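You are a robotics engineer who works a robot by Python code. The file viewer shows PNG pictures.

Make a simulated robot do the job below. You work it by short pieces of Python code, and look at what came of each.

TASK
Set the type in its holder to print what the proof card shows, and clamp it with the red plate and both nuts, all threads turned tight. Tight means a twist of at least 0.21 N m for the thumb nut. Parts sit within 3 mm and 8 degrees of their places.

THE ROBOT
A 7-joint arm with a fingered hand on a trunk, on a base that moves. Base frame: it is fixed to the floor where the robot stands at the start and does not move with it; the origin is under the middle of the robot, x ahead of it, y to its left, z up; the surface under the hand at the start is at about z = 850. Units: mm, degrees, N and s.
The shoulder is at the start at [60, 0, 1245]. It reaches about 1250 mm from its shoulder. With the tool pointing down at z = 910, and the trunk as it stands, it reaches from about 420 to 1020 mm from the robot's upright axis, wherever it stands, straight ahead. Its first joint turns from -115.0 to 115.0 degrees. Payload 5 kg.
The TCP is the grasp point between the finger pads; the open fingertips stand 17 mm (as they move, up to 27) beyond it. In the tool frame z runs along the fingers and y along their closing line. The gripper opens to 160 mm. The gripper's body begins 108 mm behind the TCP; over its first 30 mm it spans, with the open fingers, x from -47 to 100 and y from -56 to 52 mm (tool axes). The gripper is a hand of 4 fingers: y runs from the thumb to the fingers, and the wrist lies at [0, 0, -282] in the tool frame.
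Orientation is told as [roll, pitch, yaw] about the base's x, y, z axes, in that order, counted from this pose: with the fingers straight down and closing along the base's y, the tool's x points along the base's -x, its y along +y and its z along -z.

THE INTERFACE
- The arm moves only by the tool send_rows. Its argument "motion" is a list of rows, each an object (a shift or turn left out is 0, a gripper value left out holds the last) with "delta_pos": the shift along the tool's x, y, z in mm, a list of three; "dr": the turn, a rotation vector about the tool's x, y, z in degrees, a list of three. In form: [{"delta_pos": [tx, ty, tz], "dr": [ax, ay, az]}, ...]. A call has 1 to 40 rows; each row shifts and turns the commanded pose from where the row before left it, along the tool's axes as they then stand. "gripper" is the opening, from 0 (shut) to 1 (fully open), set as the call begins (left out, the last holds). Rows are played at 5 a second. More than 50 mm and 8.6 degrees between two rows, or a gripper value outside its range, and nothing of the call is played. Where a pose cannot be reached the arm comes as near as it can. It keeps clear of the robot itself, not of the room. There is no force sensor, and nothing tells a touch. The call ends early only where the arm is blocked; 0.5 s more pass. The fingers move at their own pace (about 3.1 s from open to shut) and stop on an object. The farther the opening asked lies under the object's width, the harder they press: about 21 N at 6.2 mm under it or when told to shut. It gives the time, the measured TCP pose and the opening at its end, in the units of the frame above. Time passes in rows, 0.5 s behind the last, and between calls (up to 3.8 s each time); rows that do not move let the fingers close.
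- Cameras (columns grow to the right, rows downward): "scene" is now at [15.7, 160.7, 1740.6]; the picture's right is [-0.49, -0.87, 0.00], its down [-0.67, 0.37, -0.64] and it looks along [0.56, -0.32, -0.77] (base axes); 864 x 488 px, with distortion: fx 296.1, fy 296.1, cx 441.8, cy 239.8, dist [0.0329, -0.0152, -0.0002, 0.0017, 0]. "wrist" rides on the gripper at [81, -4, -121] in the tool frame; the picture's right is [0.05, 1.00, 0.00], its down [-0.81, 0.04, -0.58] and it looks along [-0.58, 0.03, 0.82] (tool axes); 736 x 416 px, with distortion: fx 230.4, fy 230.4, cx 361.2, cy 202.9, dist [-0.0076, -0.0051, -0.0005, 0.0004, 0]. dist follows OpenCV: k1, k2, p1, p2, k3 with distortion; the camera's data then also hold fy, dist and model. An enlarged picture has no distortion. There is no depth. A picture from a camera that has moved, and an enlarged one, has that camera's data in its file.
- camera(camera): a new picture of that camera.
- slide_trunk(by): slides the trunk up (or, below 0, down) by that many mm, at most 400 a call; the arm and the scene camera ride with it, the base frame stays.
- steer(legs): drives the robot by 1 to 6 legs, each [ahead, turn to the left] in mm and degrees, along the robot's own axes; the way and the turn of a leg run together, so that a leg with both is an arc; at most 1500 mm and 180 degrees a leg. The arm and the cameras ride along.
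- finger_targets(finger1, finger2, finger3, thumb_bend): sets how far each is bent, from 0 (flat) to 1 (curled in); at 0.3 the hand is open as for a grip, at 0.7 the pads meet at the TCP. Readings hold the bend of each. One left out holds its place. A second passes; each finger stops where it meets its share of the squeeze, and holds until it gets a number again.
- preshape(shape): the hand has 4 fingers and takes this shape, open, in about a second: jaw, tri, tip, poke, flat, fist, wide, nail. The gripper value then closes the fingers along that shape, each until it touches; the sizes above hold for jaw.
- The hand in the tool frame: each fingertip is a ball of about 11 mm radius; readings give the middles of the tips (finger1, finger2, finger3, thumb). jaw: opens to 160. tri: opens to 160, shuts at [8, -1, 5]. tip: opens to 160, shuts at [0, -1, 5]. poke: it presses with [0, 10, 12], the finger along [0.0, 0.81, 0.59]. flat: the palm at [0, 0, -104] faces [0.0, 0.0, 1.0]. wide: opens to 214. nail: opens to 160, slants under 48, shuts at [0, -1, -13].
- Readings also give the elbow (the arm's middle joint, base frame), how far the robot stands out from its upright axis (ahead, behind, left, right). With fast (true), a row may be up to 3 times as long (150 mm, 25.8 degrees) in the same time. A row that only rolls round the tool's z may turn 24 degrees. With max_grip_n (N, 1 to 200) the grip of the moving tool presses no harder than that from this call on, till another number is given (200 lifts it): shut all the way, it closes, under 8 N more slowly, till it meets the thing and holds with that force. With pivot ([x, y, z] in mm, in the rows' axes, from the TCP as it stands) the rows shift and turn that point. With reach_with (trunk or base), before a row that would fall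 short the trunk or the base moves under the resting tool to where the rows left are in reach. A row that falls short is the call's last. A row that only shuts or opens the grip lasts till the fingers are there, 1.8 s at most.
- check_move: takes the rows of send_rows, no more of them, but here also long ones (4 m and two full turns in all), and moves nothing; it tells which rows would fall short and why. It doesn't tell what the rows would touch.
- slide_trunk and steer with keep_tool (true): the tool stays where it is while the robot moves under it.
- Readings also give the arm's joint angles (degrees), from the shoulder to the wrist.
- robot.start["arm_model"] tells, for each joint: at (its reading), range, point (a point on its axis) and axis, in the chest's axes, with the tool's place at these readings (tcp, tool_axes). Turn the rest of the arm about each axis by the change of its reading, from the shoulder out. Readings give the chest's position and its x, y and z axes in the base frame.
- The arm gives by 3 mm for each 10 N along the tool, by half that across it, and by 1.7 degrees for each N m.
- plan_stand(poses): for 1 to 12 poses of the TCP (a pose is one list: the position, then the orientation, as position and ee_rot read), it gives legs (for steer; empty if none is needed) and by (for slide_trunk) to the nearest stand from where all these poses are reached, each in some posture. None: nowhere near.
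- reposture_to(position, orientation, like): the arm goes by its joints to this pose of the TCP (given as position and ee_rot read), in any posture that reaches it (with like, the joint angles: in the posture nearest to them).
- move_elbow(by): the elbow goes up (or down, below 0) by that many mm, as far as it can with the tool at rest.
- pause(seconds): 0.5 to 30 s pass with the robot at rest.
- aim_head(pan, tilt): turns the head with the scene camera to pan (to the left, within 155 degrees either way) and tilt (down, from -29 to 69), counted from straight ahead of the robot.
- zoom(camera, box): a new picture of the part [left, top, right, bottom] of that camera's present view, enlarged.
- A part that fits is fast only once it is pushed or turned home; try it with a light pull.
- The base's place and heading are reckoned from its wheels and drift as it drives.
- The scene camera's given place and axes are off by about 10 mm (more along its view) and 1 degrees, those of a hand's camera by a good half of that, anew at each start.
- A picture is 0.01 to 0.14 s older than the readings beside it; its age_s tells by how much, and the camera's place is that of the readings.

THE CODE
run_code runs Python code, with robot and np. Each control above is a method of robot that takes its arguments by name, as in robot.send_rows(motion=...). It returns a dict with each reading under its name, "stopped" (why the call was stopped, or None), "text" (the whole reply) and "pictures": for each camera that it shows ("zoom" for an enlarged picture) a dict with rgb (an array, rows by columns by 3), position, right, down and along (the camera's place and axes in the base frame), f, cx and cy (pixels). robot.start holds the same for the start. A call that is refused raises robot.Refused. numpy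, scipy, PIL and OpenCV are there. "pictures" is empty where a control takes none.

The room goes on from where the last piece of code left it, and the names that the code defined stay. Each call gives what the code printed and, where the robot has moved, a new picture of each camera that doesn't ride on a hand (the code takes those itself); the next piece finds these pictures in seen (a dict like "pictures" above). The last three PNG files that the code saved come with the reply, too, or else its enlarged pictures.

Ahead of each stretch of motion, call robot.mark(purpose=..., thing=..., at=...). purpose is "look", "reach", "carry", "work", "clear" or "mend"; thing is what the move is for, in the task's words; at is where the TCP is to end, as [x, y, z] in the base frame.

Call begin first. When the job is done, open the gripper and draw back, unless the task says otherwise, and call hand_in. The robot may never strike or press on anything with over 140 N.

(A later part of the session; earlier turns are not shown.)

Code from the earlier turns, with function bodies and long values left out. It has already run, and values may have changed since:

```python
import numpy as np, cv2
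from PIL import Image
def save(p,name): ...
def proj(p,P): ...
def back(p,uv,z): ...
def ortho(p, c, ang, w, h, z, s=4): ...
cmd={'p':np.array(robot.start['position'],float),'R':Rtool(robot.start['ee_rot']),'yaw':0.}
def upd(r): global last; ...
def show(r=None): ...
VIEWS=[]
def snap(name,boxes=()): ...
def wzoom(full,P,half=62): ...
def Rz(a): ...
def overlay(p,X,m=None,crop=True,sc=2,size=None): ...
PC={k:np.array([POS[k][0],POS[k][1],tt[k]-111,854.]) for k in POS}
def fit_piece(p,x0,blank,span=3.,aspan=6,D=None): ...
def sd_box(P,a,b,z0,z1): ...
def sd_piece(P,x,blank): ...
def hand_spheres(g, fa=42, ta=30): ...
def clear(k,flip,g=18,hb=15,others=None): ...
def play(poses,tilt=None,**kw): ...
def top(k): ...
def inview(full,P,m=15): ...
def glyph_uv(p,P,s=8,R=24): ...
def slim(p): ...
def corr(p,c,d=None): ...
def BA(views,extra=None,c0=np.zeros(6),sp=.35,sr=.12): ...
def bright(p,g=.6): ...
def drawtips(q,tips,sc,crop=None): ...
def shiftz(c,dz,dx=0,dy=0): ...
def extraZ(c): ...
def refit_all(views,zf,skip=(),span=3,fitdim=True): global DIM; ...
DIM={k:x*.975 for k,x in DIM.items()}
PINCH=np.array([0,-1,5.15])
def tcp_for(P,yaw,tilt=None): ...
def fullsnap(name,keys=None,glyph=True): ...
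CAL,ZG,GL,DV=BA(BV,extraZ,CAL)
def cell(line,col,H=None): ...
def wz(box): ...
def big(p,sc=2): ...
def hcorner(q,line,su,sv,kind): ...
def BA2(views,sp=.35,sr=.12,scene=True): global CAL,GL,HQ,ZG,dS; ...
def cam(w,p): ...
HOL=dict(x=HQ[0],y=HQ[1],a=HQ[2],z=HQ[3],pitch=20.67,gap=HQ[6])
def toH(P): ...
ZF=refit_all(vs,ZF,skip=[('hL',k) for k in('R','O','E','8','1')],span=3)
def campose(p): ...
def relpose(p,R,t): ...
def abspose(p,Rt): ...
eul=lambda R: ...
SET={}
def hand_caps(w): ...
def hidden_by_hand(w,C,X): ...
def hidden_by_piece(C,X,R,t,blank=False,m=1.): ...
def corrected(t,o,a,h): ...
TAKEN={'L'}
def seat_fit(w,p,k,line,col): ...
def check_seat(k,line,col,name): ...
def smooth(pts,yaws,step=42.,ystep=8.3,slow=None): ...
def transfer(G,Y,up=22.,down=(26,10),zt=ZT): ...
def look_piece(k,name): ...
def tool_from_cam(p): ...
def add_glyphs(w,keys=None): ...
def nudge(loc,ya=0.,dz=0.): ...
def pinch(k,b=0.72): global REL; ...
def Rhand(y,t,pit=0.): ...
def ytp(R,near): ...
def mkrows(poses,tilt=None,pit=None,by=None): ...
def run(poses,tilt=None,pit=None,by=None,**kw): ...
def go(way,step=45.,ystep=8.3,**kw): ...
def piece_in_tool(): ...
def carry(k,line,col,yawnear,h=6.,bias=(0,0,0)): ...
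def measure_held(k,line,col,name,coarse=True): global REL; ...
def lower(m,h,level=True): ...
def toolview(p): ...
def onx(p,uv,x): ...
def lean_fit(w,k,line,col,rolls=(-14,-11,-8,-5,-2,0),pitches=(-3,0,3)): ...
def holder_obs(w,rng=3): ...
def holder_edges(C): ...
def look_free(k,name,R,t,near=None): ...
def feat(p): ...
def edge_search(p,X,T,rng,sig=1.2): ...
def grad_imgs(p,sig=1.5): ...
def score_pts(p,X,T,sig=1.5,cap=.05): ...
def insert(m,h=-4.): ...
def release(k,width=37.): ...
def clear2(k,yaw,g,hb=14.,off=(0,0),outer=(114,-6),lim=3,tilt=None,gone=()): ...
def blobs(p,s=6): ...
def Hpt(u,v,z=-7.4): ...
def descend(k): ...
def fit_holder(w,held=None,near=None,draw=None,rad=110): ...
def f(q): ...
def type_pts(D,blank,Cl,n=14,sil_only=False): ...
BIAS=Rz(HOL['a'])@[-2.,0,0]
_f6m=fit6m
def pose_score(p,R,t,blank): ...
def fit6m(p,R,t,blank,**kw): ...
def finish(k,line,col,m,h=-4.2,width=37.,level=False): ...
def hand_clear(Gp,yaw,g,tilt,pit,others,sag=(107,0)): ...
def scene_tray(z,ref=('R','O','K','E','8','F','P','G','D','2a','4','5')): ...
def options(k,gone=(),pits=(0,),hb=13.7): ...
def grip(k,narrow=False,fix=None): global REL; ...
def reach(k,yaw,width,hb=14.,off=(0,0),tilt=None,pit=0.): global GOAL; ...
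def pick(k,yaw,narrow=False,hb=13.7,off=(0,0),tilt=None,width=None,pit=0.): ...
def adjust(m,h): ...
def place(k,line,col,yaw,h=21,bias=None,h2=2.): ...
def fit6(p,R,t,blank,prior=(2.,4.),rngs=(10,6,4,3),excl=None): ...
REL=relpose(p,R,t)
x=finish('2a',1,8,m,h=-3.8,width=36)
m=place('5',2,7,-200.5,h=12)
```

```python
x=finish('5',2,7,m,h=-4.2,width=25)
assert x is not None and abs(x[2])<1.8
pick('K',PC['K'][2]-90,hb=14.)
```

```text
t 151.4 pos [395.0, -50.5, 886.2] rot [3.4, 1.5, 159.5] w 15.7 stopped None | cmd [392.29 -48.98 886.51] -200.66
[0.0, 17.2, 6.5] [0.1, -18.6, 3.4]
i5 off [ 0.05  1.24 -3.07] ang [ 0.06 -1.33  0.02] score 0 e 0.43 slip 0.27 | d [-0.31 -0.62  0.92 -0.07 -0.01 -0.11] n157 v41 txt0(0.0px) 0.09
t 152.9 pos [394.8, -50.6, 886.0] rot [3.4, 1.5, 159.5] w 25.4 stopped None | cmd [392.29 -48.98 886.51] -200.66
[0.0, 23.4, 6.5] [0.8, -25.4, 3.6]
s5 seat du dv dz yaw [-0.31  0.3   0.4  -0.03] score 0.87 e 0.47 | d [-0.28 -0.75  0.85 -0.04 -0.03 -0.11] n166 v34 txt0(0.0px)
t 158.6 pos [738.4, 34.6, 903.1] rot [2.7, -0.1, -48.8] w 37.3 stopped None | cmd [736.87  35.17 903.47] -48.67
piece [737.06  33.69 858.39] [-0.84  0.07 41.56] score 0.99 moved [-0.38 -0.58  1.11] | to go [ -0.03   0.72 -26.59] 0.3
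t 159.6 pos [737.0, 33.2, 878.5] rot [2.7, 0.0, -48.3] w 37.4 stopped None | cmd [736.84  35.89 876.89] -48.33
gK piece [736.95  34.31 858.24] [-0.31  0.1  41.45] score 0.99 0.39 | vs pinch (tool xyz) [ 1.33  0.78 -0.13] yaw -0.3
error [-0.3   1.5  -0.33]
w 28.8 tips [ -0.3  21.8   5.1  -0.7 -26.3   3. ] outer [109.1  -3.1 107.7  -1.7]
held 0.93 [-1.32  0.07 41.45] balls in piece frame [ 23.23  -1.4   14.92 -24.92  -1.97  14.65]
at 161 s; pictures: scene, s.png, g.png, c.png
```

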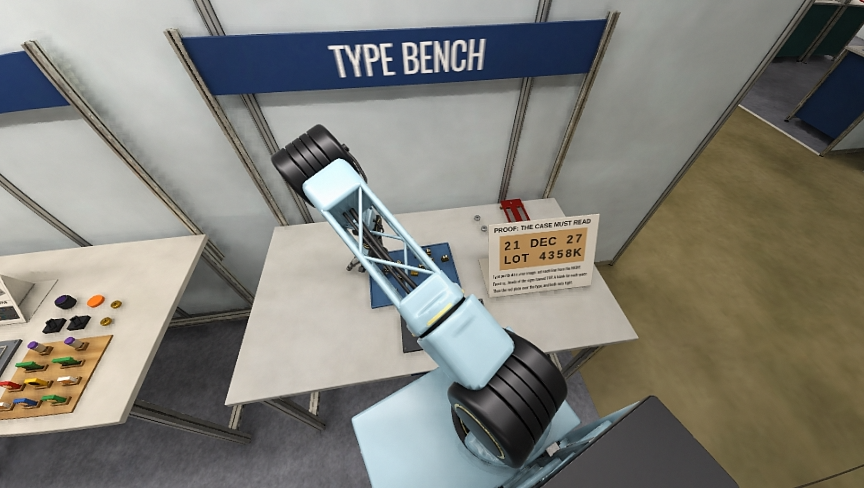

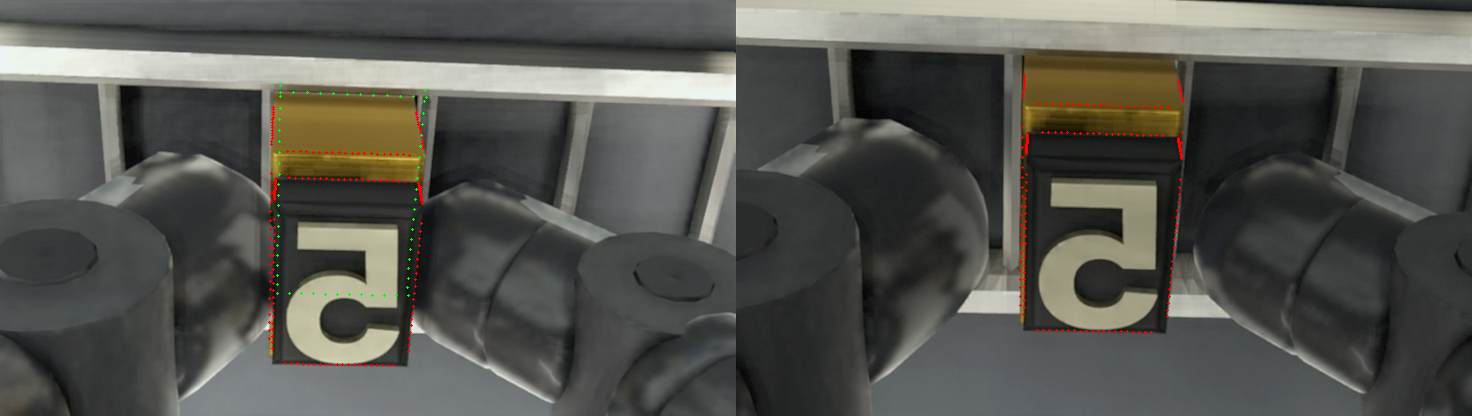

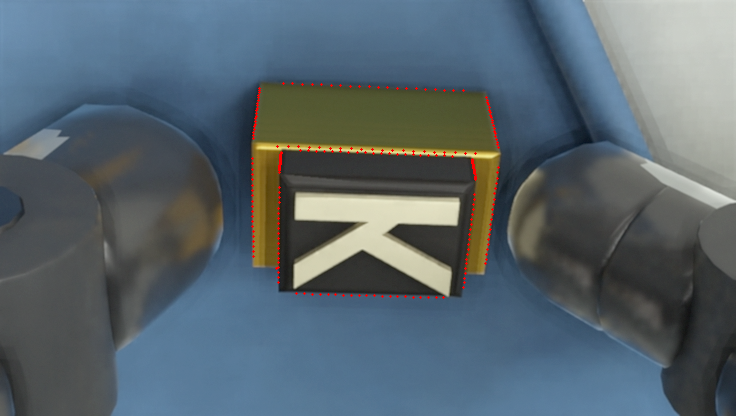

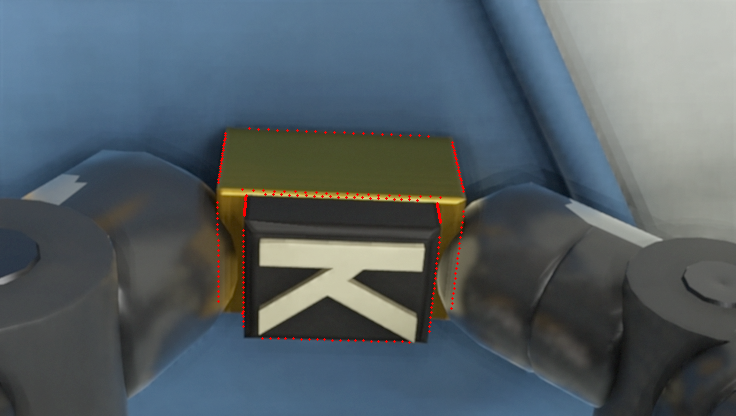

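```python
PC['K'][2]-=180;print(PC['K']);options('K')
robot.mark(purpose="mend",thing="type K",at=cmd['p'].tolist())
run([(cmd['p'],cmd['yaw'])],gripper=37/160)
_mark=robot.mark
def transfer_spin(G,Y,down=(7,2)):
    p0=cmd['p'].copy();y0=cmd['yaw'];n=int(np.ceil(abs(Y-y0)/8.3));A=p0+[0,0,30]
    return [(p0+[0,0,7],y0),(p0+[0,0,19],y0),(A,y0)]+[(A+(G-A)*s+[0,0,6*np.sin(np.pi*s)],y0+(Y-y0)*s) for s in np.arange(1,n+1)/n]+[(G,Y)]
_tr=transfer;transfer=transfer_spin
try: pick('K',PC['K'][2]-90,hb=14.)
finally: transfer=_tr
```

```text
[ 737.06   33.69 -138.44  857.28]
K long -228 [(0, {})]
K flip -48 [(0, {})]
t 168.2 pos [735.6, 32.5, 904.8] rot [3.3, 0.2, 131.5] w 38.1 stopped None | cmd [735.39  33.63 903.47] -228.44
piece [736.75  33.74 856.73] [  -1.11    0.07 -138.93] score 0.93 moved [-0.31  0.04 -0.54] | to go [ -0.19   3.12 -28.28] -0.2
t 169.4 pos [738.0, 34.9, 881.6] rot [2.3, 0.2, 131.4] w 38.4 stopped None | cmd [735.21  36.75 875.19] -228.66
gK piece [737.38  33.75 857.16] [  -1.      0.37 -138.87] score 0.92 0.43 | vs pinch (tool xyz) [-0.66  1.1   4.66] yaw -0.3
error [-1.44 -0.39 -5.09]
w 29.6 tips [  0.   18.6   5.7  -0.5 -28.4   2.9] outer [113.2  -4.6 112.9  -4.6]
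held 0.61 [  -1.55    1.08 -139.14] balls in piece frame [ 20.21  -0.12  16.76 -26.86  -1.15  17.33]
Traceback (most recent call last):
  File "code78", line 10, in <module>
    try: pick('K',PC['K'][2]-90,hb=14.)
         ~~~~^^^^^^^^^^^^^^^^^^^^^^^^^^
  File "code68", line 34, in pick
    grip(k,narrow,np.array([0,0,e[2]]) if e[2]<-1.1 else None)
    ~~~~^^^^^^^^^^^^^^^^^^^^^^^^^^^^^^^^^^^^^^^^^^^^^^^^^^^^^^
  File "code68", line 13, in grip
    assert s_>.8 and B[:,2].mean()<15.3,'grip doubtful'
           ^^^^^^^^^^^^^^^^^^^^^^^^^^^^
AssertionError: grip doubtful
at 171 s; pictures: scene, g.png, c.png
```

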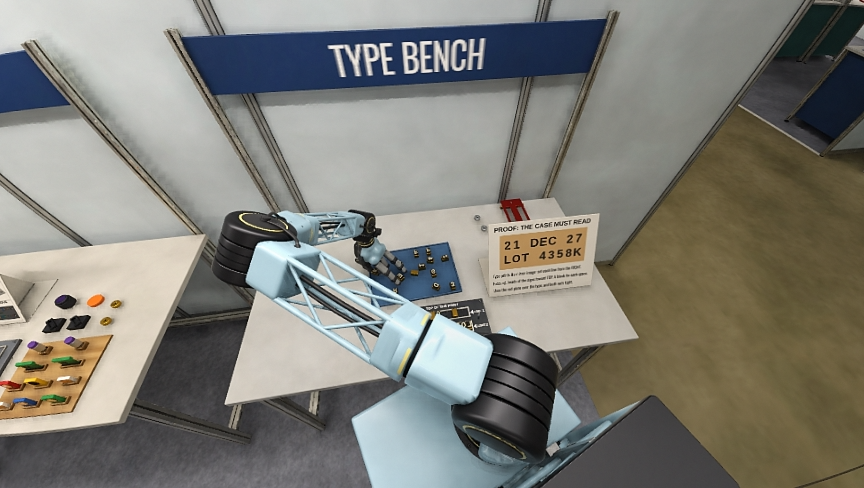

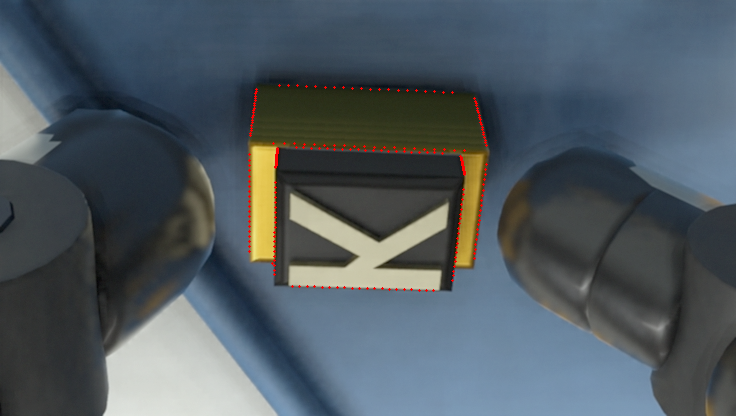

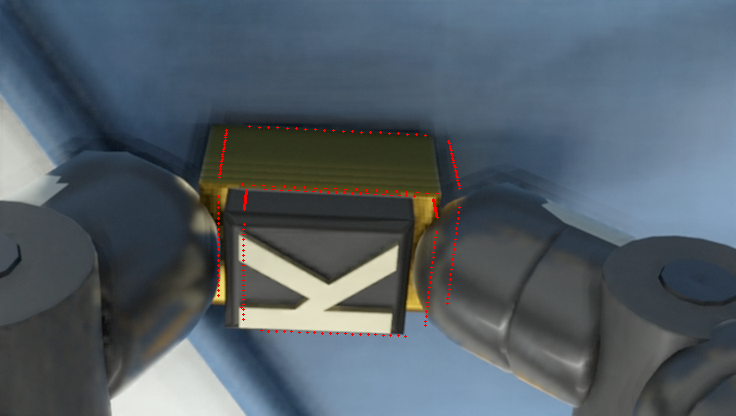

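```python
show();print(last['joint angles'])
w=VIEWS[-1];p=corr(w['zF'],CAL);x,s_,e=fit_piece(p,PC['K'],False,span=5);R,t,e,Xp=fit6(p,Rz(x[2]),x[[0,1,3]],False,prior=(1,2),rngs=(5,3));print(t,eul(R),s_)
Rt,pt=tool_from_cam(p);tw=w['tips']@Rt.T+pt;print(((tw-t)@R)[[1,3]],pt,cmd['p']);Image.fromarray(overlay(p,Xp,sc=1)).save('c.png');save(w['full'],'a.png')
w1=[w for w in VIEWS if w['name']=='v1b'][0];q=cam(w1,w1['z'][0]);TR=back(q,[[34,14],[684,13],[540,396]],864);print(TR)
```

```text
t 170.8 pos [739.5, 36.1, 880.3] rot [1.7, 0.1, 131.6] w 29.6 stopped None | cmd [735.21  36.75 870.09] -228.66
[-37.0, 79.1, -48.4, 92.8, 75.7, 48.6, 92.8]
[742.66  38.66 858.48] [  -1.      0.06 -138.67] 0.7222659851355786
[[ 22.55   0.6   18.05]
 [-24.5   -0.05  19.47]] [740.35  35.5  881.67] [735.21  36.75 870.09]
[[ 495.32 -228.48  864.  ]
 [ 602.12  109.04  864.  ]
 [ 847.39   37.94  864.  ]]
at 171 s; pictures: c.png, a.png
```

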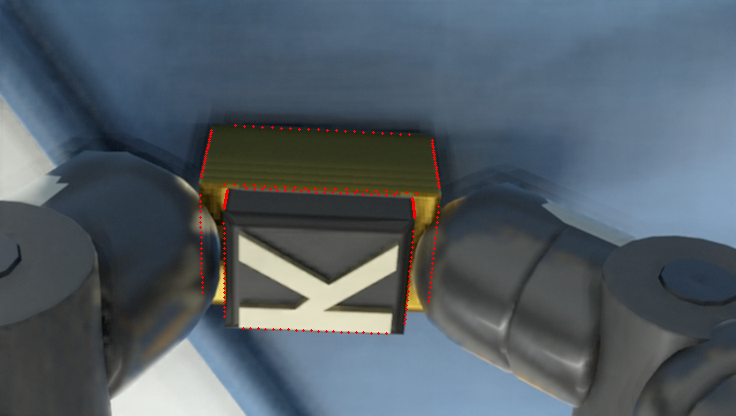

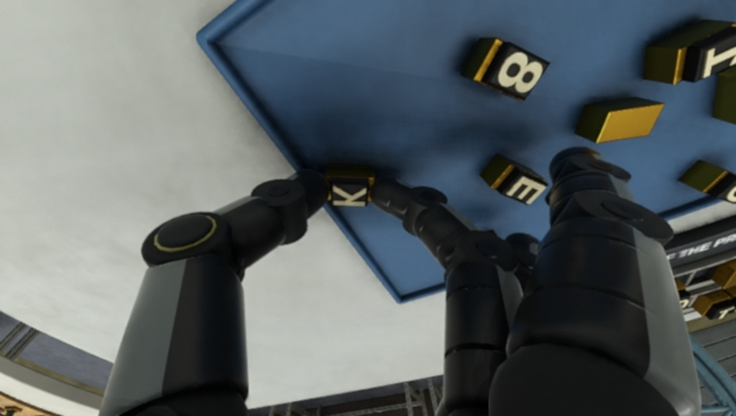

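```python
TRc=np.array([TR[0,:2],TR[1,:2],TR[2,:2],TR[0,:2]+TR[2,:2]-TR[1,:2]])
def rim_clear(Gp,yaw,g):
    out={};R=Rhand(yaw,-3,0);G=Gp-R@PINCH;cen=TRc.mean(0)
    for n,P,r_ in(('finger',[0,g+10.5,6.3],11),('thumb',[0,-g-15.5,3.8],13.5)):
        Q=G+R@P;d=[]
        for i in range(4):
            a,b=TRc[i],TRc[(i+1)%4];nn=np.array([-(b-a)[1],(b-a)[0]]);nn/=np.linalg.norm(nn);nn*=np.sign(nn@(cen-a))
            d.append(np.hypot((Q[:2]-a)@nn-3.5,Q[2]-(ZF+5))-3.5-r_)
        out[n]=round(float(min(d)),1)
    return out
print('as it was',rim_clear(np.array([737,33.7,ZF+14]),-228.5,18.5))
oth=[o for o in PC if o not in TAKEN and o!='K']
for c in([723,21.5],[730,17],[736.6,15],[720,25],[715,22]):
    Gp=np.r_[c,ZF+14];print(c,rim_clear(Gp,-228.6,18.5),hand_clear(Gp,-228.6,18.5,-3,0,oth))
for k,dy in(('E',-90),('8',-90),('b1',-90),('1',90),('4',-90),('2b',90),('D',90),('3',-90),('3',90),('2b',-90),('D',-90)): print(k,dy,rim_clear(np.r_[PC[k][:2],ZF+14],PC[k][2]+dy,18.5))
```

```text
as it was {'finger': 43.0, 'thumb': -7.7}
[723, 21.5] {'finger': 58.4, 'thumb': 3.9} {}
[730, 17] {'finger': 60.7, 'thumb': 6.1} {}
[736.6, 15] {'finger': 60.8, 'thumb': 6.2} {}
[720, 25] {'finger': 55.9, 'thumb': 1.6} {}
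[715, 22] {'finger': 60.1, 'thumb': 5.5} {}
E -90 {'finger': 87.3, 'thumb': 62.5}
8 -90 {'finger': 40.1, 'thumb': 83.2}
b1 -90 {'finger': 109.7, 'thumb': 89.6}
1 90 {'finger': 96.3, 'thumb': 80.9}
4 -90 {'finger': 48.1, 'thumb': 56.6}
2b 90 {'finger': -4.5, 'thumb': 43.1}
D 90 {'finger': 0.2, 'thumb': 37.0}
3 -90 {'finger': -2.3, 'thumb': 14.5}
3 90 {'finger': 17.1, 'thumb': -3.2}
2b -90 {'finger': 42.7, 'thumb': -6.3}
D -90 {'finger': 37.7, 'thumb': -4.3}
at 171 s; pictures: none, as the robot has not moved
```

```python
robot.mark(purpose="mend",thing="type K",at=[727,14,876])
Y=cmd['yaw'];A=np.array([738.8,36,884.5]);B=A+[-12.7,-21.7,0]
run([(np.array([737,36.4,877.]),Y),(A,Y),((A+B)/2,Y),(B,Y),(B-[0,0,3.2],Y)]);show()
run([(cmd['p'],Y)],gripper=37/160)
PC['K'][:3]=[730,17,-138.7]
w=snap('gK2');w['zF']=wz([285,130,435,215]);p=corr(w['zF'],CAL);x,s_,e=fit_piece(p,PC['K'],False,span=6,aspan=6);PC['K']=x;print(x,s_)
w,loc,ya=look_piece('K','gK3');e=cmd['R']@loc+[0,0,14-14.5];print(e)
```

```text
t 172.4 pos [728.2, 14.8, 882.5] rot [3.0, 0.1, 131.6] w 25.0 stopped None | cmd [726.1  14.3 881.3] -228.66
[ 727.73   15.46 -138.57  857.28] 0.9619833278716805
gK3 piece [727.56  15.7  857.04] [  -0.84    0.27 -138.63] score 0.95 0.47 | vs pinch (tool xyz) [-2.4  -3.17  4.72] yaw -0.0
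[ 0.6   3.73 -5.38]
at 174 s; pictures: scene, g.png
```

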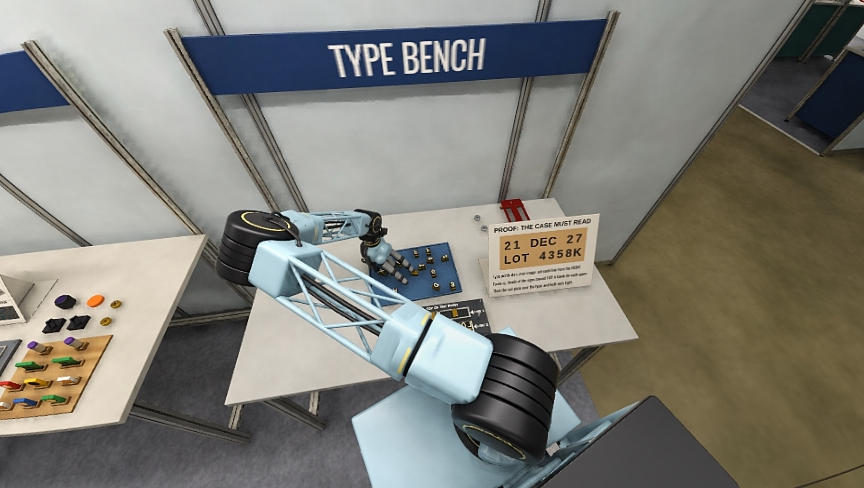

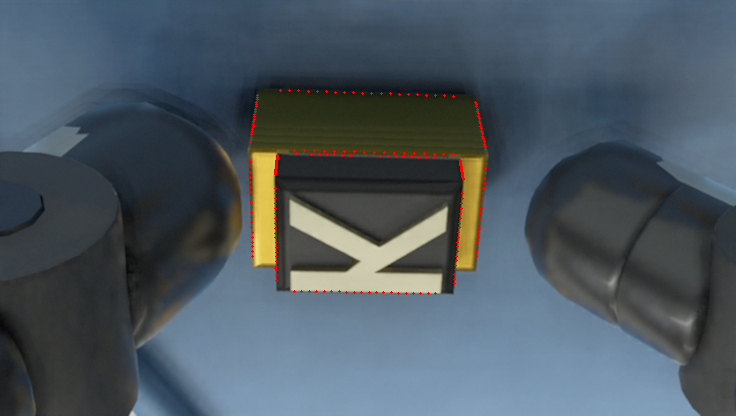

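```python
G=cmd['p']+e;run([((cmd['p']+G)/2+[0,1,1],cmd['yaw']),(G,cmd['yaw'])]);show()
w,loc,ya=look_piece('K','gK4');e=cmd['R']@loc+[0,0,14-14.5];print(e)
assert abs(e[2])<1.6 and np.linalg.norm(e[:2])<3
grip('K')
m=place('K',2,9,-110.5,h=14,bias=BIAS*1.2)
```

```text
t 174.9 pos [727.8, 17.4, 876.5] rot [3.2, 0.2, 131.5] w 36.8 stopped None | cmd [726.7   18.03 875.92] -228.66
gK4 piece [728.17  14.84 857.19] [  -0.67    0.43 -138.63] score 0.93 0.42 | vs pinch (tool xyz) [-0.51  0.11 -0.24] yaw -0.1
[-0.41  0.32 -0.25]
w 27.2 tips [  0.5  22.9   6.4   0.  -24.5   4.2] outer [110.5  -3.2 109.1  -3.4]
held 0.9 [  -0.75    0.41 -138.6 ] balls in piece frame [ 23.83   1.15  14.22 -23.6    0.6   13.36]
goal [409.93 -13.65 906.64] -110.5 -3.7 1.0
t 180.8 pos [411.4, -14.2, 906.4] rot [4.0, 0.6, -110.5] w 26.9 stopped None | cmd [409.93 -13.65 906.64] -110.54
pK off [ 0.99 -1.12 13.8 ] ang [-0.42 -0.21  0.21] score 0.92 e 0.37 slip 0.26 | d [ 0.17  0.98 -1.12 -0.05  0.01 -0.03] n130 v52 txt1(0.7px) 0.08
t 181.8 pos [410.1, -14.7, 894.4] rot [4.0, 0.6, -110.5] w 26.0 stopped None | cmd [409.41 -12.25 894.84] -110.75
pK_1 off [ 0.57 -0.18  1.54] ang [ 0.32 -0.4   0.2 ] score 0.92 e 0.33 slip 0.47 | d [ 0.06  0.8  -0.6   0.06  0.03  0.  ] n133 v52 txt0(0.0px) 0.07
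at 182 s; pictures: scene, g.png, c.png, a.png
```

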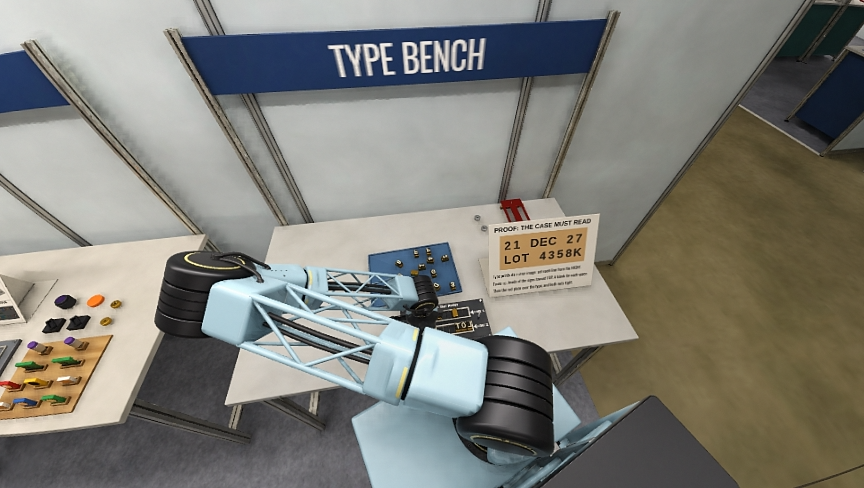

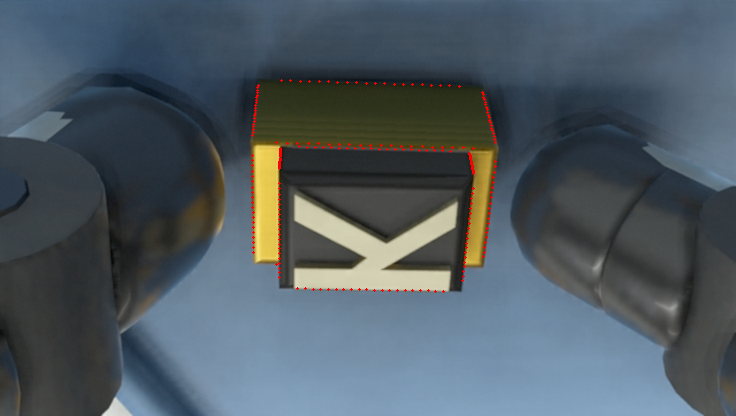

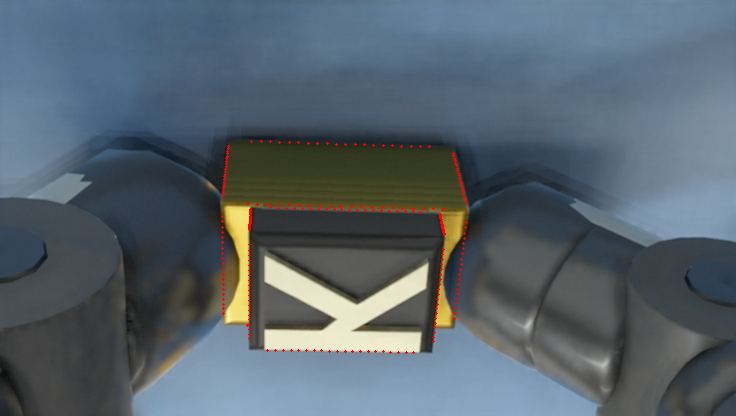

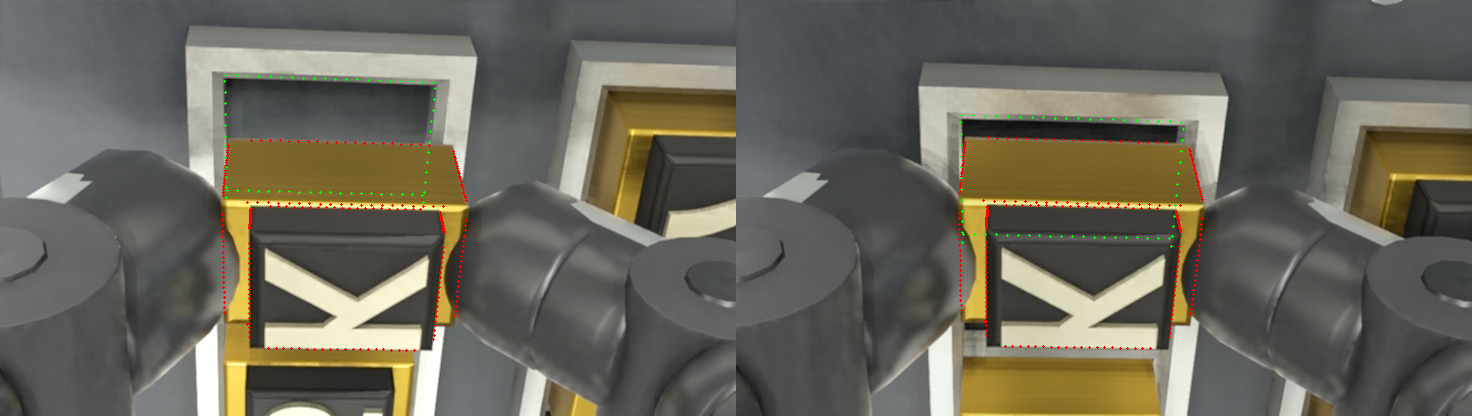

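```python
print(last['elbow'],last['joint angles'])
def opp_view(line,col):
    fc=corr(VIEWS[-1]['full'],CAL);return bright(wzoom(fc,cell(3-line,col)+[0,0,8],80),.8)
b0=opp_view(2,9)
insert(m,-3.5);m2=measure_held('K',2,9,'iK',coarse=False);b1=opp_view(2,9);Image.fromarray(np.hstack([b0,b1])).save('b.png')
```

```text
[411.5, 349.1, 1466.7] [-48.4, 78.3, -44.9, 141.8, 126.1, 53.9, -81.2]
t 182.7 pos [409.0, -13.3, 890.1] rot [4.0, 0.6, -110.5] w 26.0 stopped None | cmd [408.93 -11.88 889.8 ] -110.75
[0.5, 22.9, 6.4] [0.0, -24.5, 4.2]
iK off [-0.42  0.35 -3.04] ang [ 1.15 -0.39  0.09] score 0 e 0.33 slip 0.28 | d [ 0.36  0.05  1.38 -0.1  -0.02 -0.07] n146 v63 txt0(0.0px) 0.09
at 183 s; pictures: scene, a.png, b.png
```

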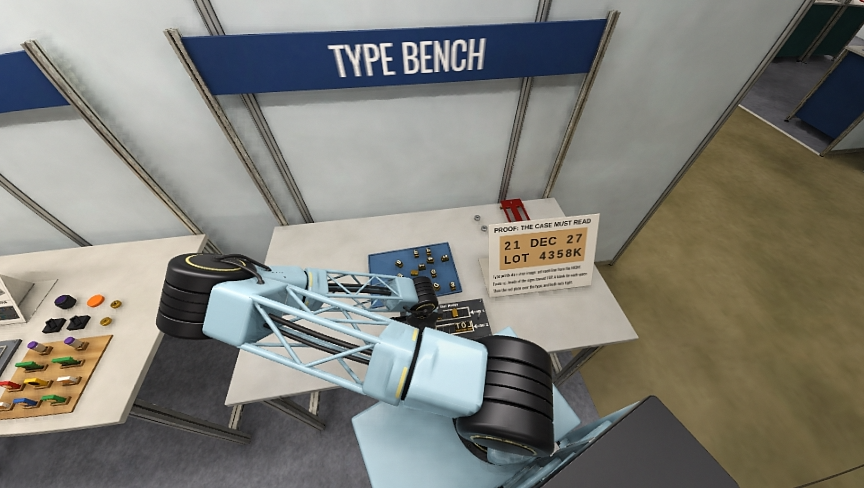

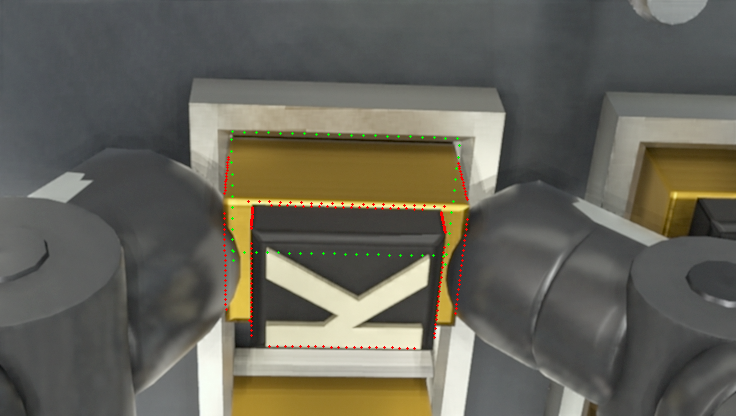

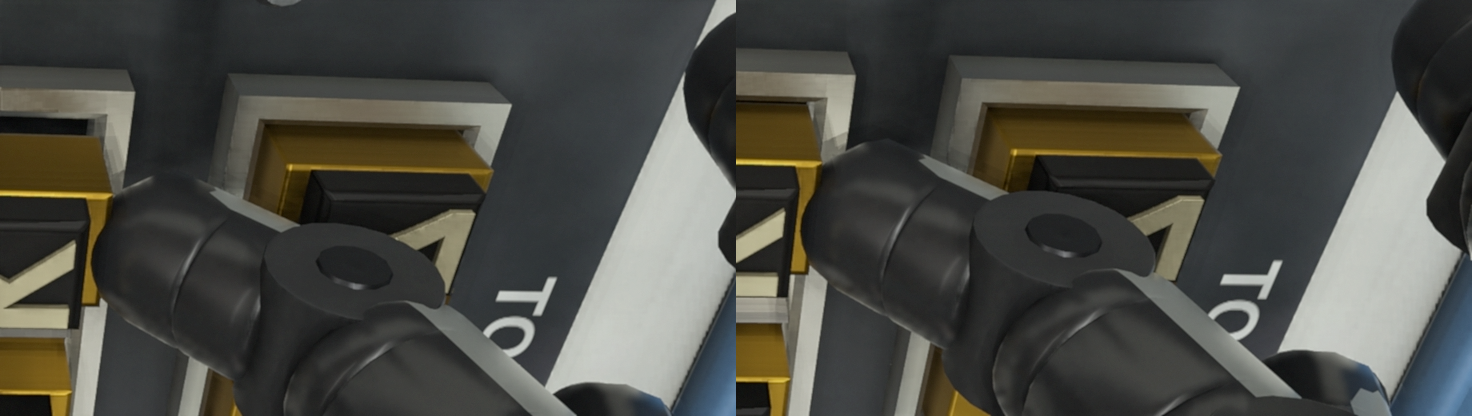

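```python
def release_tight(k,line,col):
    robot.mark(purpose="clear",thing="blank" if k[0]=='b' else "type "+k[0],at=(cmd['p']+[0,0,34]).tolist())
    yc=piece_in_tool();yc=(yc[1]+yc[0]@[0,0,14.])[1];bf=.63-(yc+14.86+11+.8-23.5)/190
    r=upd(robot.finger_targets(finger1=0,finger3=0,finger2=round(float(bf),3),thumb_bend=0.605));show();print(round(yc,1),round(bf,3),r['fingertips'][1],r['fingertips'][3])
    SET[(line,col)]=k;TAKEN.add(k);x=check_seat(k,line,col,'s'+k);Image.fromarray(np.hstack([VIEWS[-1]['im'],opp_view(line,col)])).save('s.png');return x
release_tight('K',2,9)
```

```text
t 184.0 pos [409.0, -13.3, 890.1] rot [4.0, 0.6, -110.5] w 138.1 stopped None | cmd [408.93 -11.88 889.8 ] -110.75
-0.7 0.617 [-0.5, 29.2, 6.1] [-0.1, -31.7, 3.7]
sK seat du dv dz yaw [-0.35  0.2  -0.08  0.09] score 1.0 e 0.24 | d [ 0.44  0.07  1.36 -0.08 -0.01 -0.07] n154 v63 txt0(0.0px)
at 184 s; pictures: scene, s.png
```

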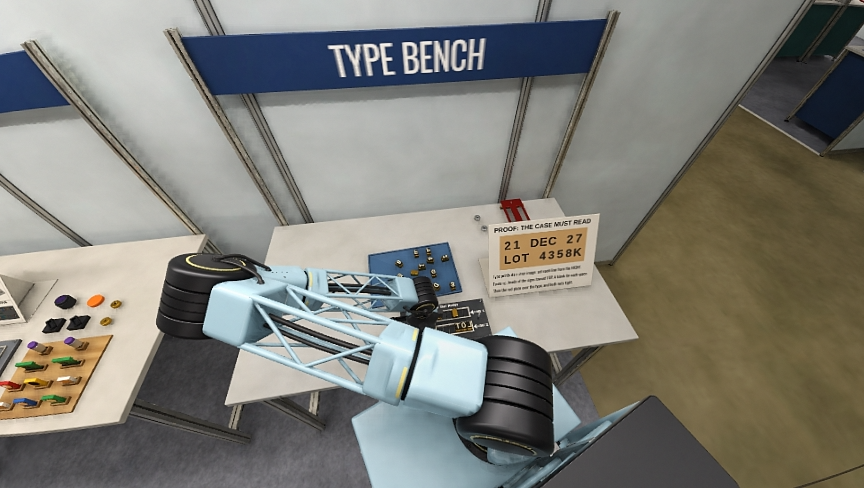

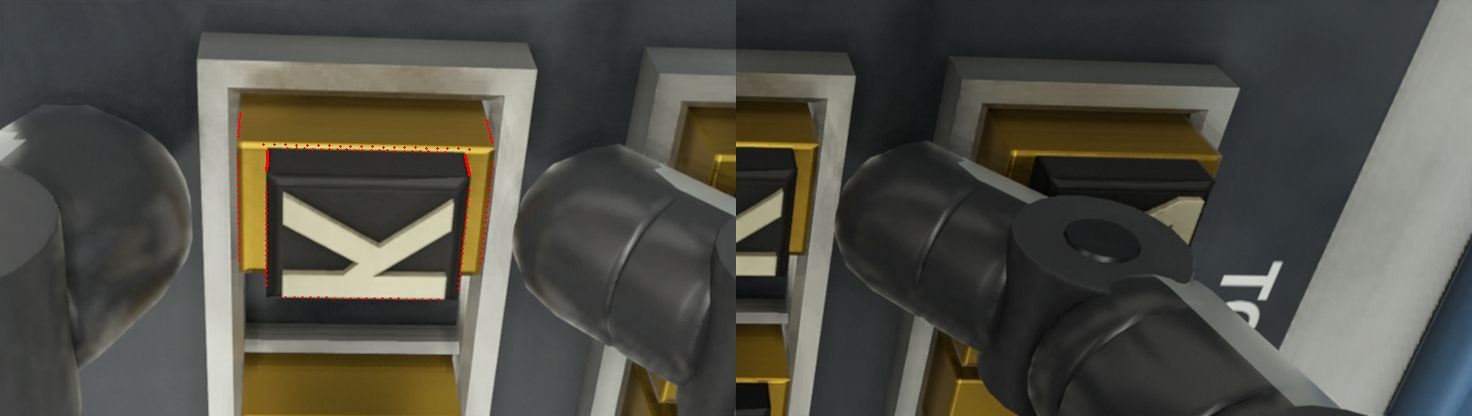

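```python
def look_first(k,yaw,narrow=False,hb=13.9,off=(0,0),tilt=None,width=None,pit=0.):
    s=reach(k,yaw,width or (27. if narrow else 37.),hb,off,tilt,pit);assert s>.83 and abs(GOAL[1])<4
def take(k,narrow=False,hb=13.9,off=(0,0)):
    w,loc,ya=descend(k);e=cmd['R']@loc+[0,0,hb-14.5];print('error',e)
    assert np.linalg.norm(e[:2])<3.2+np.linalg.norm(off) and e[2]>-2.6,'blocked?'
    grip(k,narrow,np.array([0,0,e[2]]) if e[2]<-1.1 else None)
w1=[w for w in VIEWS if w['name']=='v1b'][0]
ims=[]
for k in('E','8','4','2b','D','3'):
    q=cam(w1,w1['zz'][k]);o=ortho(q,top(k),PC[k][2],26,34,ZG,12);ims.append(np.ascontiguousarray(o[:,::-1]))
Image.fromarray(np.hstack(ims)).save('b.png')
```

```text
at 184 s; pictures: b.png
```

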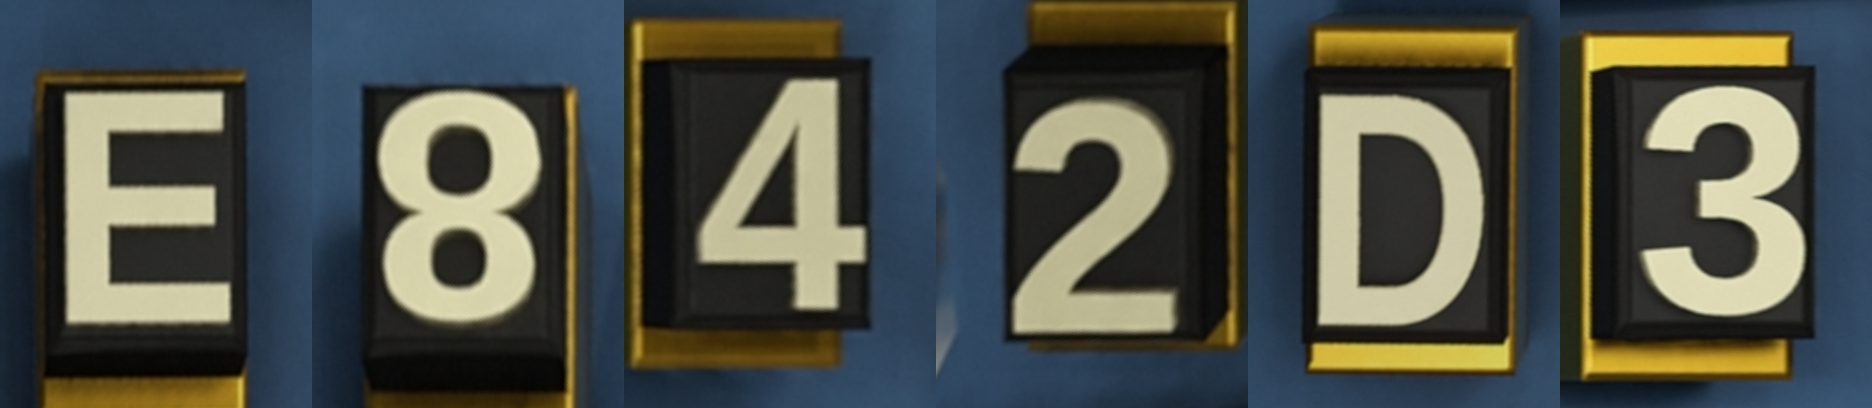

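```python
PC['8'][2]-=180
look_first('E',PC['E'][2]-90);take('E')
m=place('E',1,5,-110.5,h=21,bias=BIAS*1.3+Rz(HOL['a'])@[0,.8,0]);print(last['elbow'])
```

```text
t 187.4 pos [667.6, -38.7, 903.5] rot [2.7, -0.1, -67.3] w 38.3 stopped None | cmd [667.87 -38.2  903.37] -67.32
piece [667.31 -39.82 858.27] [-1.35  0.02 22.5 ] score 1.0 moved [-1.01 -0.92  0.99] | to go [  0.41  -0.28 -26.43] -0.2
t 188.4 pos [669.4, -38.9, 877.6] rot [2.7, -0.1, -67.3] w 38.3 stopped None | cmd [668.27 -38.48 876.94] -67.48
gE piece [668.09 -40.37 857.93] [-0.37  0.02 22.41] score 0.99 0.29 | vs pinch (tool xyz) [ 0.75 -0.52  0.34] yaw -0.2
error [-0.75  0.5  -0.97]
w 29.0 tips [ -0.9  20.9   4.5  -0.4 -27.    3.4] outer [111.4  -2.2 111.7  -5.2]
held 0.91 [-0.36 -1.11 22.4 ] balls in piece frame [ 23.32  -1.44  15.88 -24.59  -1.08  15.62]
Traceback (most recent call last):
  File "code86", line 3, in <module>
    look_first('E',PC['E'][2]-90);take('E')
                                  ~~~~^^^^^
  File "code85", line 7, in take
    grip(k,narrow,np.array([0,0,e[2]]) if e[2]<-1.1 else None)
    ~~~~^^^^^^^^^^^^^^^^^^^^^^^^^^^^^^^^^^^^^^^^^^^^^^^^^^^^^^
  File "code68", line 13, in grip
    assert s_>.8 and B[:,2].mean()<15.3,'grip doubtful'
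           ^^^^^^^^^^^^^^^^^^^^^^^^^^^^
AssertionError: grip doubtful
at 190 s; pictures: scene, g.png, c.png
```

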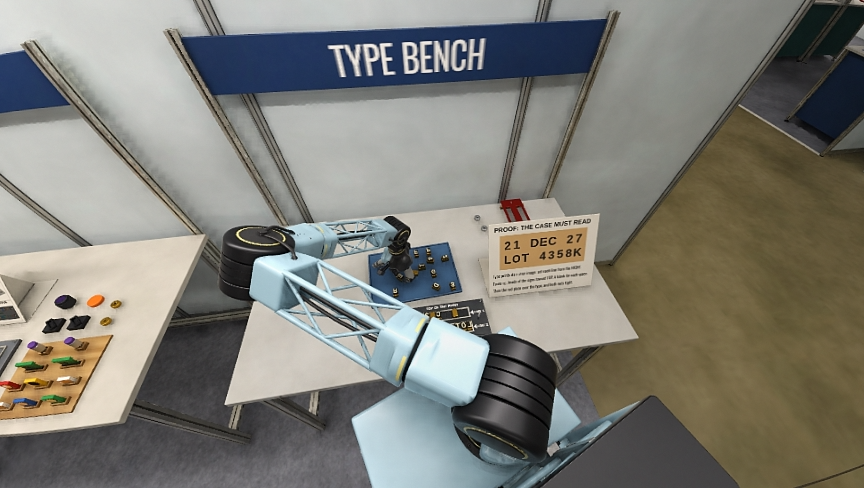

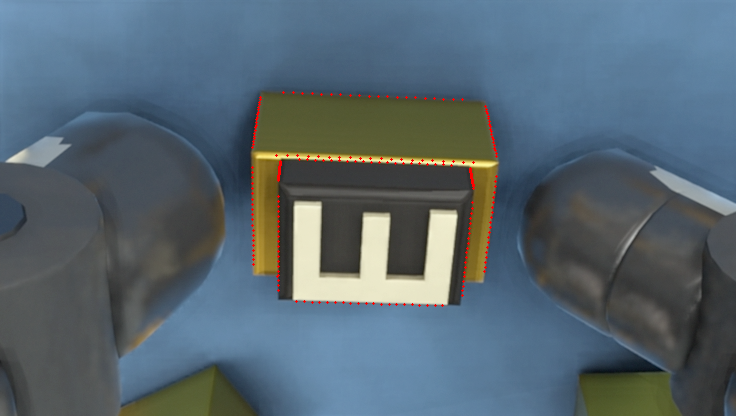

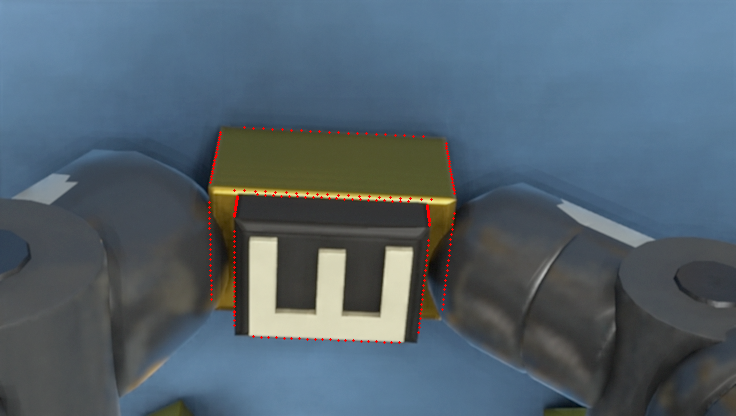

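```python
G=cmd['p']-[0,0,1.9];Y=cmd['yaw']
run([(cmd['p'],Y),(cmd['p'],Y),(cmd['p'],Y),(G,Y)],gripper=34/160);show()
w,loc,ya=look_piece('E','gE2');grip('E')
def look_first(k,yaw,narrow=False,hb=13.3,off=(0,0),tilt=None,width=None,pit=0.):
    s=reach(k,yaw,width or (27. if narrow else 37.),hb,off,tilt,pit);assert s>.83 and abs(GOAL[1])<4
def take(k,narrow=False,hb=13.3,off=(0,0)):
    w,loc,ya=descend(k);e=cmd['R']@loc+[0,0,hb-14.5];print('error',e)
    assert np.linalg.norm(e[:2])<3.2+np.linalg.norm(off) and e[2]>-2.6,'blocked?'
    grip(k,narrow,np.array([0,0,e[2]]) if e[2]<-.9 else None)
m=place('E',1,5,-110.5,h=21,bias=BIAS*.8+Rz(HOL['a'])@[0,.8,0]);print(last['elbow'])
```

```text
t 191.5 pos [669.1, -41.0, 875.4] rot [2.8, -0.1, -67.4] w 33.5 stopped None | cmd [668.27 -38.48 875.04] -67.48
gE2 piece [667.55 -38.86 857.83] [-0.23  0.04 22.24] score 0.99 0.4 | vs pinch (tool xyz) [ 1.03 -0.85 -1.42] yaw -0.4
w 27.1 tips [  0.   22.5   5.5   0.2 -25.6   4.3] outer [112.4  -4.7 107.   -0.9]
held 0.92 [-0.25  0.08 22.26] balls in piece frame [ 24.62  -0.78  13.39 -23.48  -0.86  12.18]
goal [ 435.06 -111.78  912.28] -110.2 -2.9 0.2
t 195.6 pos [436.9, -114.0, 913.5] rot [2.8, -0.2, -110.2] w 27.1 stopped None | cmd [ 435.06 -111.78  912.28] -110.21
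pE off [ 1.72 -1.72 21.09] ang [-0.44  0.28 -0.2 ] score 0.91 e 0.42 slip 0.83 | d [ 0.47 -0.38  0.48  0.05  0.08 -0.07] n193 v43 txt6(0.5px) 0.19
t 196.9 pos [435.6, -111.8, 893.0] rot [2.8, -0.2, -110.2] w 27.1 stopped None | cmd [ 434.04 -109.56  893.2 ] -110.01
pE_1 off [-0.24 -1.2   1.63] ang [-2.75  0.12 -0.17] score 0.83 e 0.34 slip 1.1 | d [ 0.37 -1.35  0.67  0.08 -0.1  -0.08] n192 v36 txt4(0.4px) 0.13
[481.1, 265.4, 1447.8]
at 197 s; pictures: scene, g.png, c.png, a.png
```

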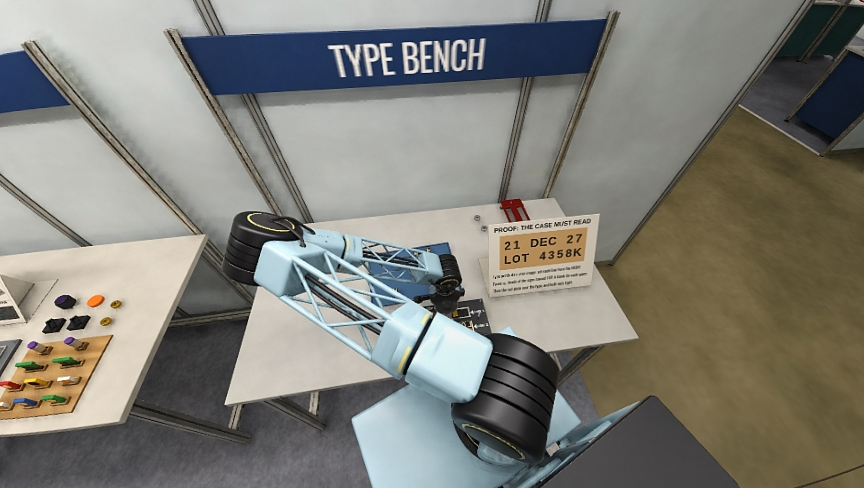

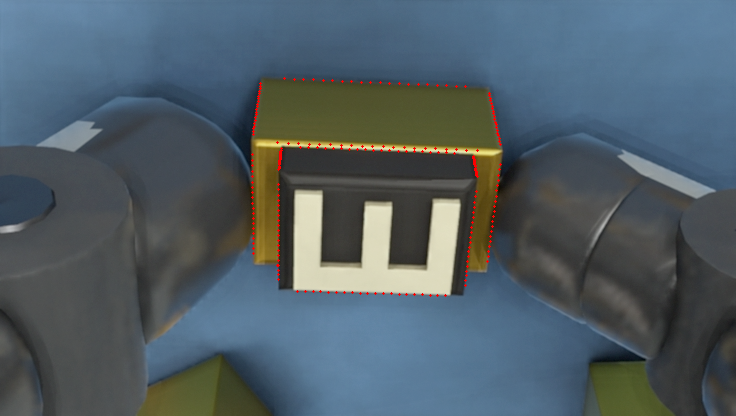

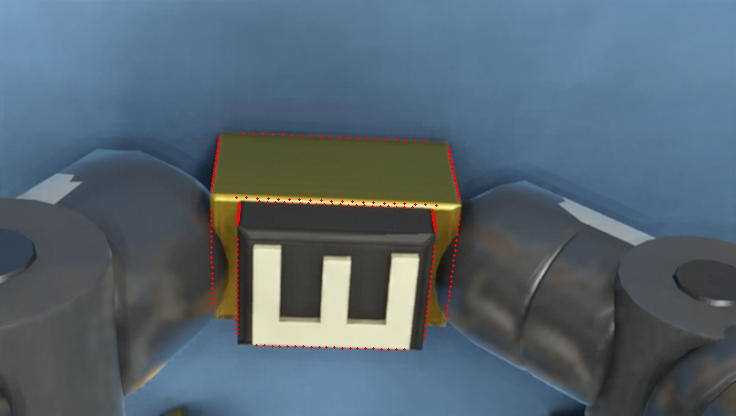

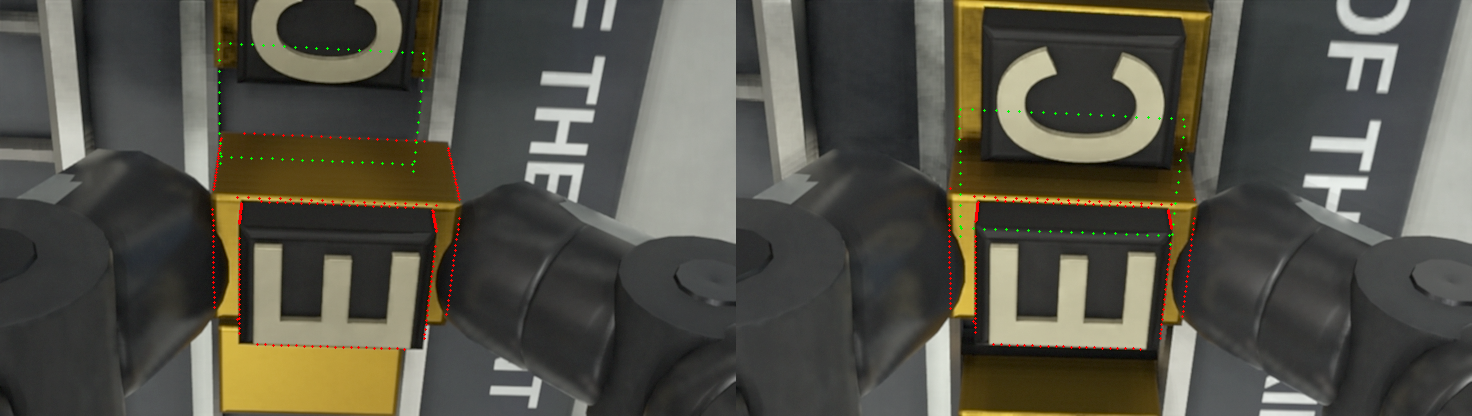

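```python
def top_shift(w0,w,blank):
    p=corr(w0['zF'],CAL);R,t=abspose(p,w0['REL'])
    X=np.array([[a*13,b*8,17. if blank else 23.] for a in(-1,1) for b in(-1,1)])@R.T+t;uv=proj(p,X);x0,y0=(uv.min(0)-(18 if blank else 4)).astype(int);x1,y1=(uv.max(0)+(18 if blank else 4)).astype(int)
    g=lambda im:(lambda f:np.hypot(cv2.Sobel(f,cv2.CV_32F,1,0),cv2.Sobel(f,cv2.CV_32F,0,1)).sum(2)**.5)(cv2.GaussianBlur(feat(im),(0,0),1.2))
    A,B=g(w0['zF']),g(w['zF']);m_=16;y1=min(y1,415-m_)
    c=cv2.matchTemplate(B[y0-m_:y1+m_,x0-m_:x1+m_],A[y0:y1,x0:x1],cv2.TM_CCOEFF_NORMED);j,i=np.unravel_index(c.argmax(),c.shape)
    return np.array([i-m_,j-m_]),float(c.max())
def measure_held(k,line,col,name,coarse=True,ref=None):
    global REL,HREF
    w=snap(name);w['zF']=wz([285,138,435,223]);p=corr(w['zF'],CAL);old=REL;bl=k[0]=='b';note=''
    first=name=='p'+k
    if not first:
        sh,cc=top_shift(HREF,w,bl);note='shift %s cc %.2f'%(sh,cc)
        if cc>.7 and abs(sh).max()<=6:
            Rr,tr=HREF['REL'];REL=(Rr,tr+np.r_[sh,0]*tr[2]/p['f']);R,t=abspose(p,REL);s_=e=0
        else: first=True
    if first:
        R,t=abspose(p,REL);s_,R,t,e,Xp=fit6m(p,R,t,bl,span=(1,1,0),rolls=(-3,0,3),pitches=(-3,0,3));REL=relpose(p,R,t);w['REL']=REL;HREF=w
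        if s_<.74: note+=' LOW SCORE'
    w['ok']=not('LOW' in note)
    d,n,eh=fit_holder(w,(R,t,bl),cell(line,col))
    p=cam(w,w['zF']);R,t=abspose(p,REL);o=(toH(t)-toH(cell(line,col)))[0];Rl=Rz(-HOL['a'])@R
    if Rl[0,0]<0: Rl=Rl@Rz(180)
    a=eul(Rl);print(name,'off',o,'ang',a,'score',round(s_,2),note,'slip',np.linalg.norm(REL[1]-old[1]).round(2),'| d',d,n,round(eh,2))
    Xc=cell(line,col)+np.array([[su*15.1,sv*9.35,-1.5] for su in(-1,1) for sv in np.linspace(-1,1,12)]+[[su*15.1,sv*9.35,-3.8] for sv in(-1,1) for su in np.linspace(-1,1,20)])@Rz(HOL['a']).T
    P,T,vis=type_pts(DIM,bl,R.T@(p['position']-t));w['im']=overlay(p,P[vis]@R.T+t,proj(p,Xc),sc=1);Image.fromarray(w['im']).save('a.png')
    assert w['ok'],'piece not found in the pinch'
    return t,o,a
HREF=[w for w in VIEWS if w['name']=='pE'][0];p=corr(HREF['zF'],CAL);R,t=abspose(p,REL);S_=dict(SET);SET.clear()
s_,R,t,e,Xp=_f6m(p,R,t,False,span=(1,1,0),rolls=(-3,0,3));SET.update(S_);HREF['REL']=REL=relpose(p,R,t)
m=measure_held('E',1,5,'pE_2')
x=finish('E',1,5,m,h=-3.7,width=36)
```

```text
pE_2 off [-0.27 -0.22  1.98] ang [-0.39  0.23 -0.15] score 0 shift [0 0] cc 0.94 slip 0.0 | d [ 0.37 -1.35  0.67  0.08 -0.1  -0.08] n192 v36 txt4(0.4px) 0.12
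t 197.7 pos [435.7, -111.4, 888.1] rot [2.8, -0.2, -110.2] w 27.1 stopped None | cmd [ 434.37 -109.45  887.52] -110.01
[0.0, 22.5, 5.5] [0.2, -25.6, 4.3]
iE off [-0.35  0.14 -3.48] ang [-0.35  0.21 -0.16] score 0 shift [0 0] cc 0.93 slip 0.0 | d [-0.25  0.45  0.46  0.02 -0.02 -0.08] n190 v35 txt5(0.4px) 0.13
t 199.0 pos [435.9, -111.3, 888.1] rot [2.8, -0.2, -110.2] w 35.5 stopped None | cmd [ 434.37 -109.45  887.52] -110.01
[-0.4, 27.8, 6.0] [-0.5, -30.4, 3.9]
sE seat du dv dz yaw [ 0.2  -0.23 -0.12 -0.  ] score 0.98 e 0.16 | d [-0.23  0.4   0.44  0.03 -0.03 -0.08] n198 v38 txt5(0.4px)
at 199 s; pictures: scene, a.png, s.png
```

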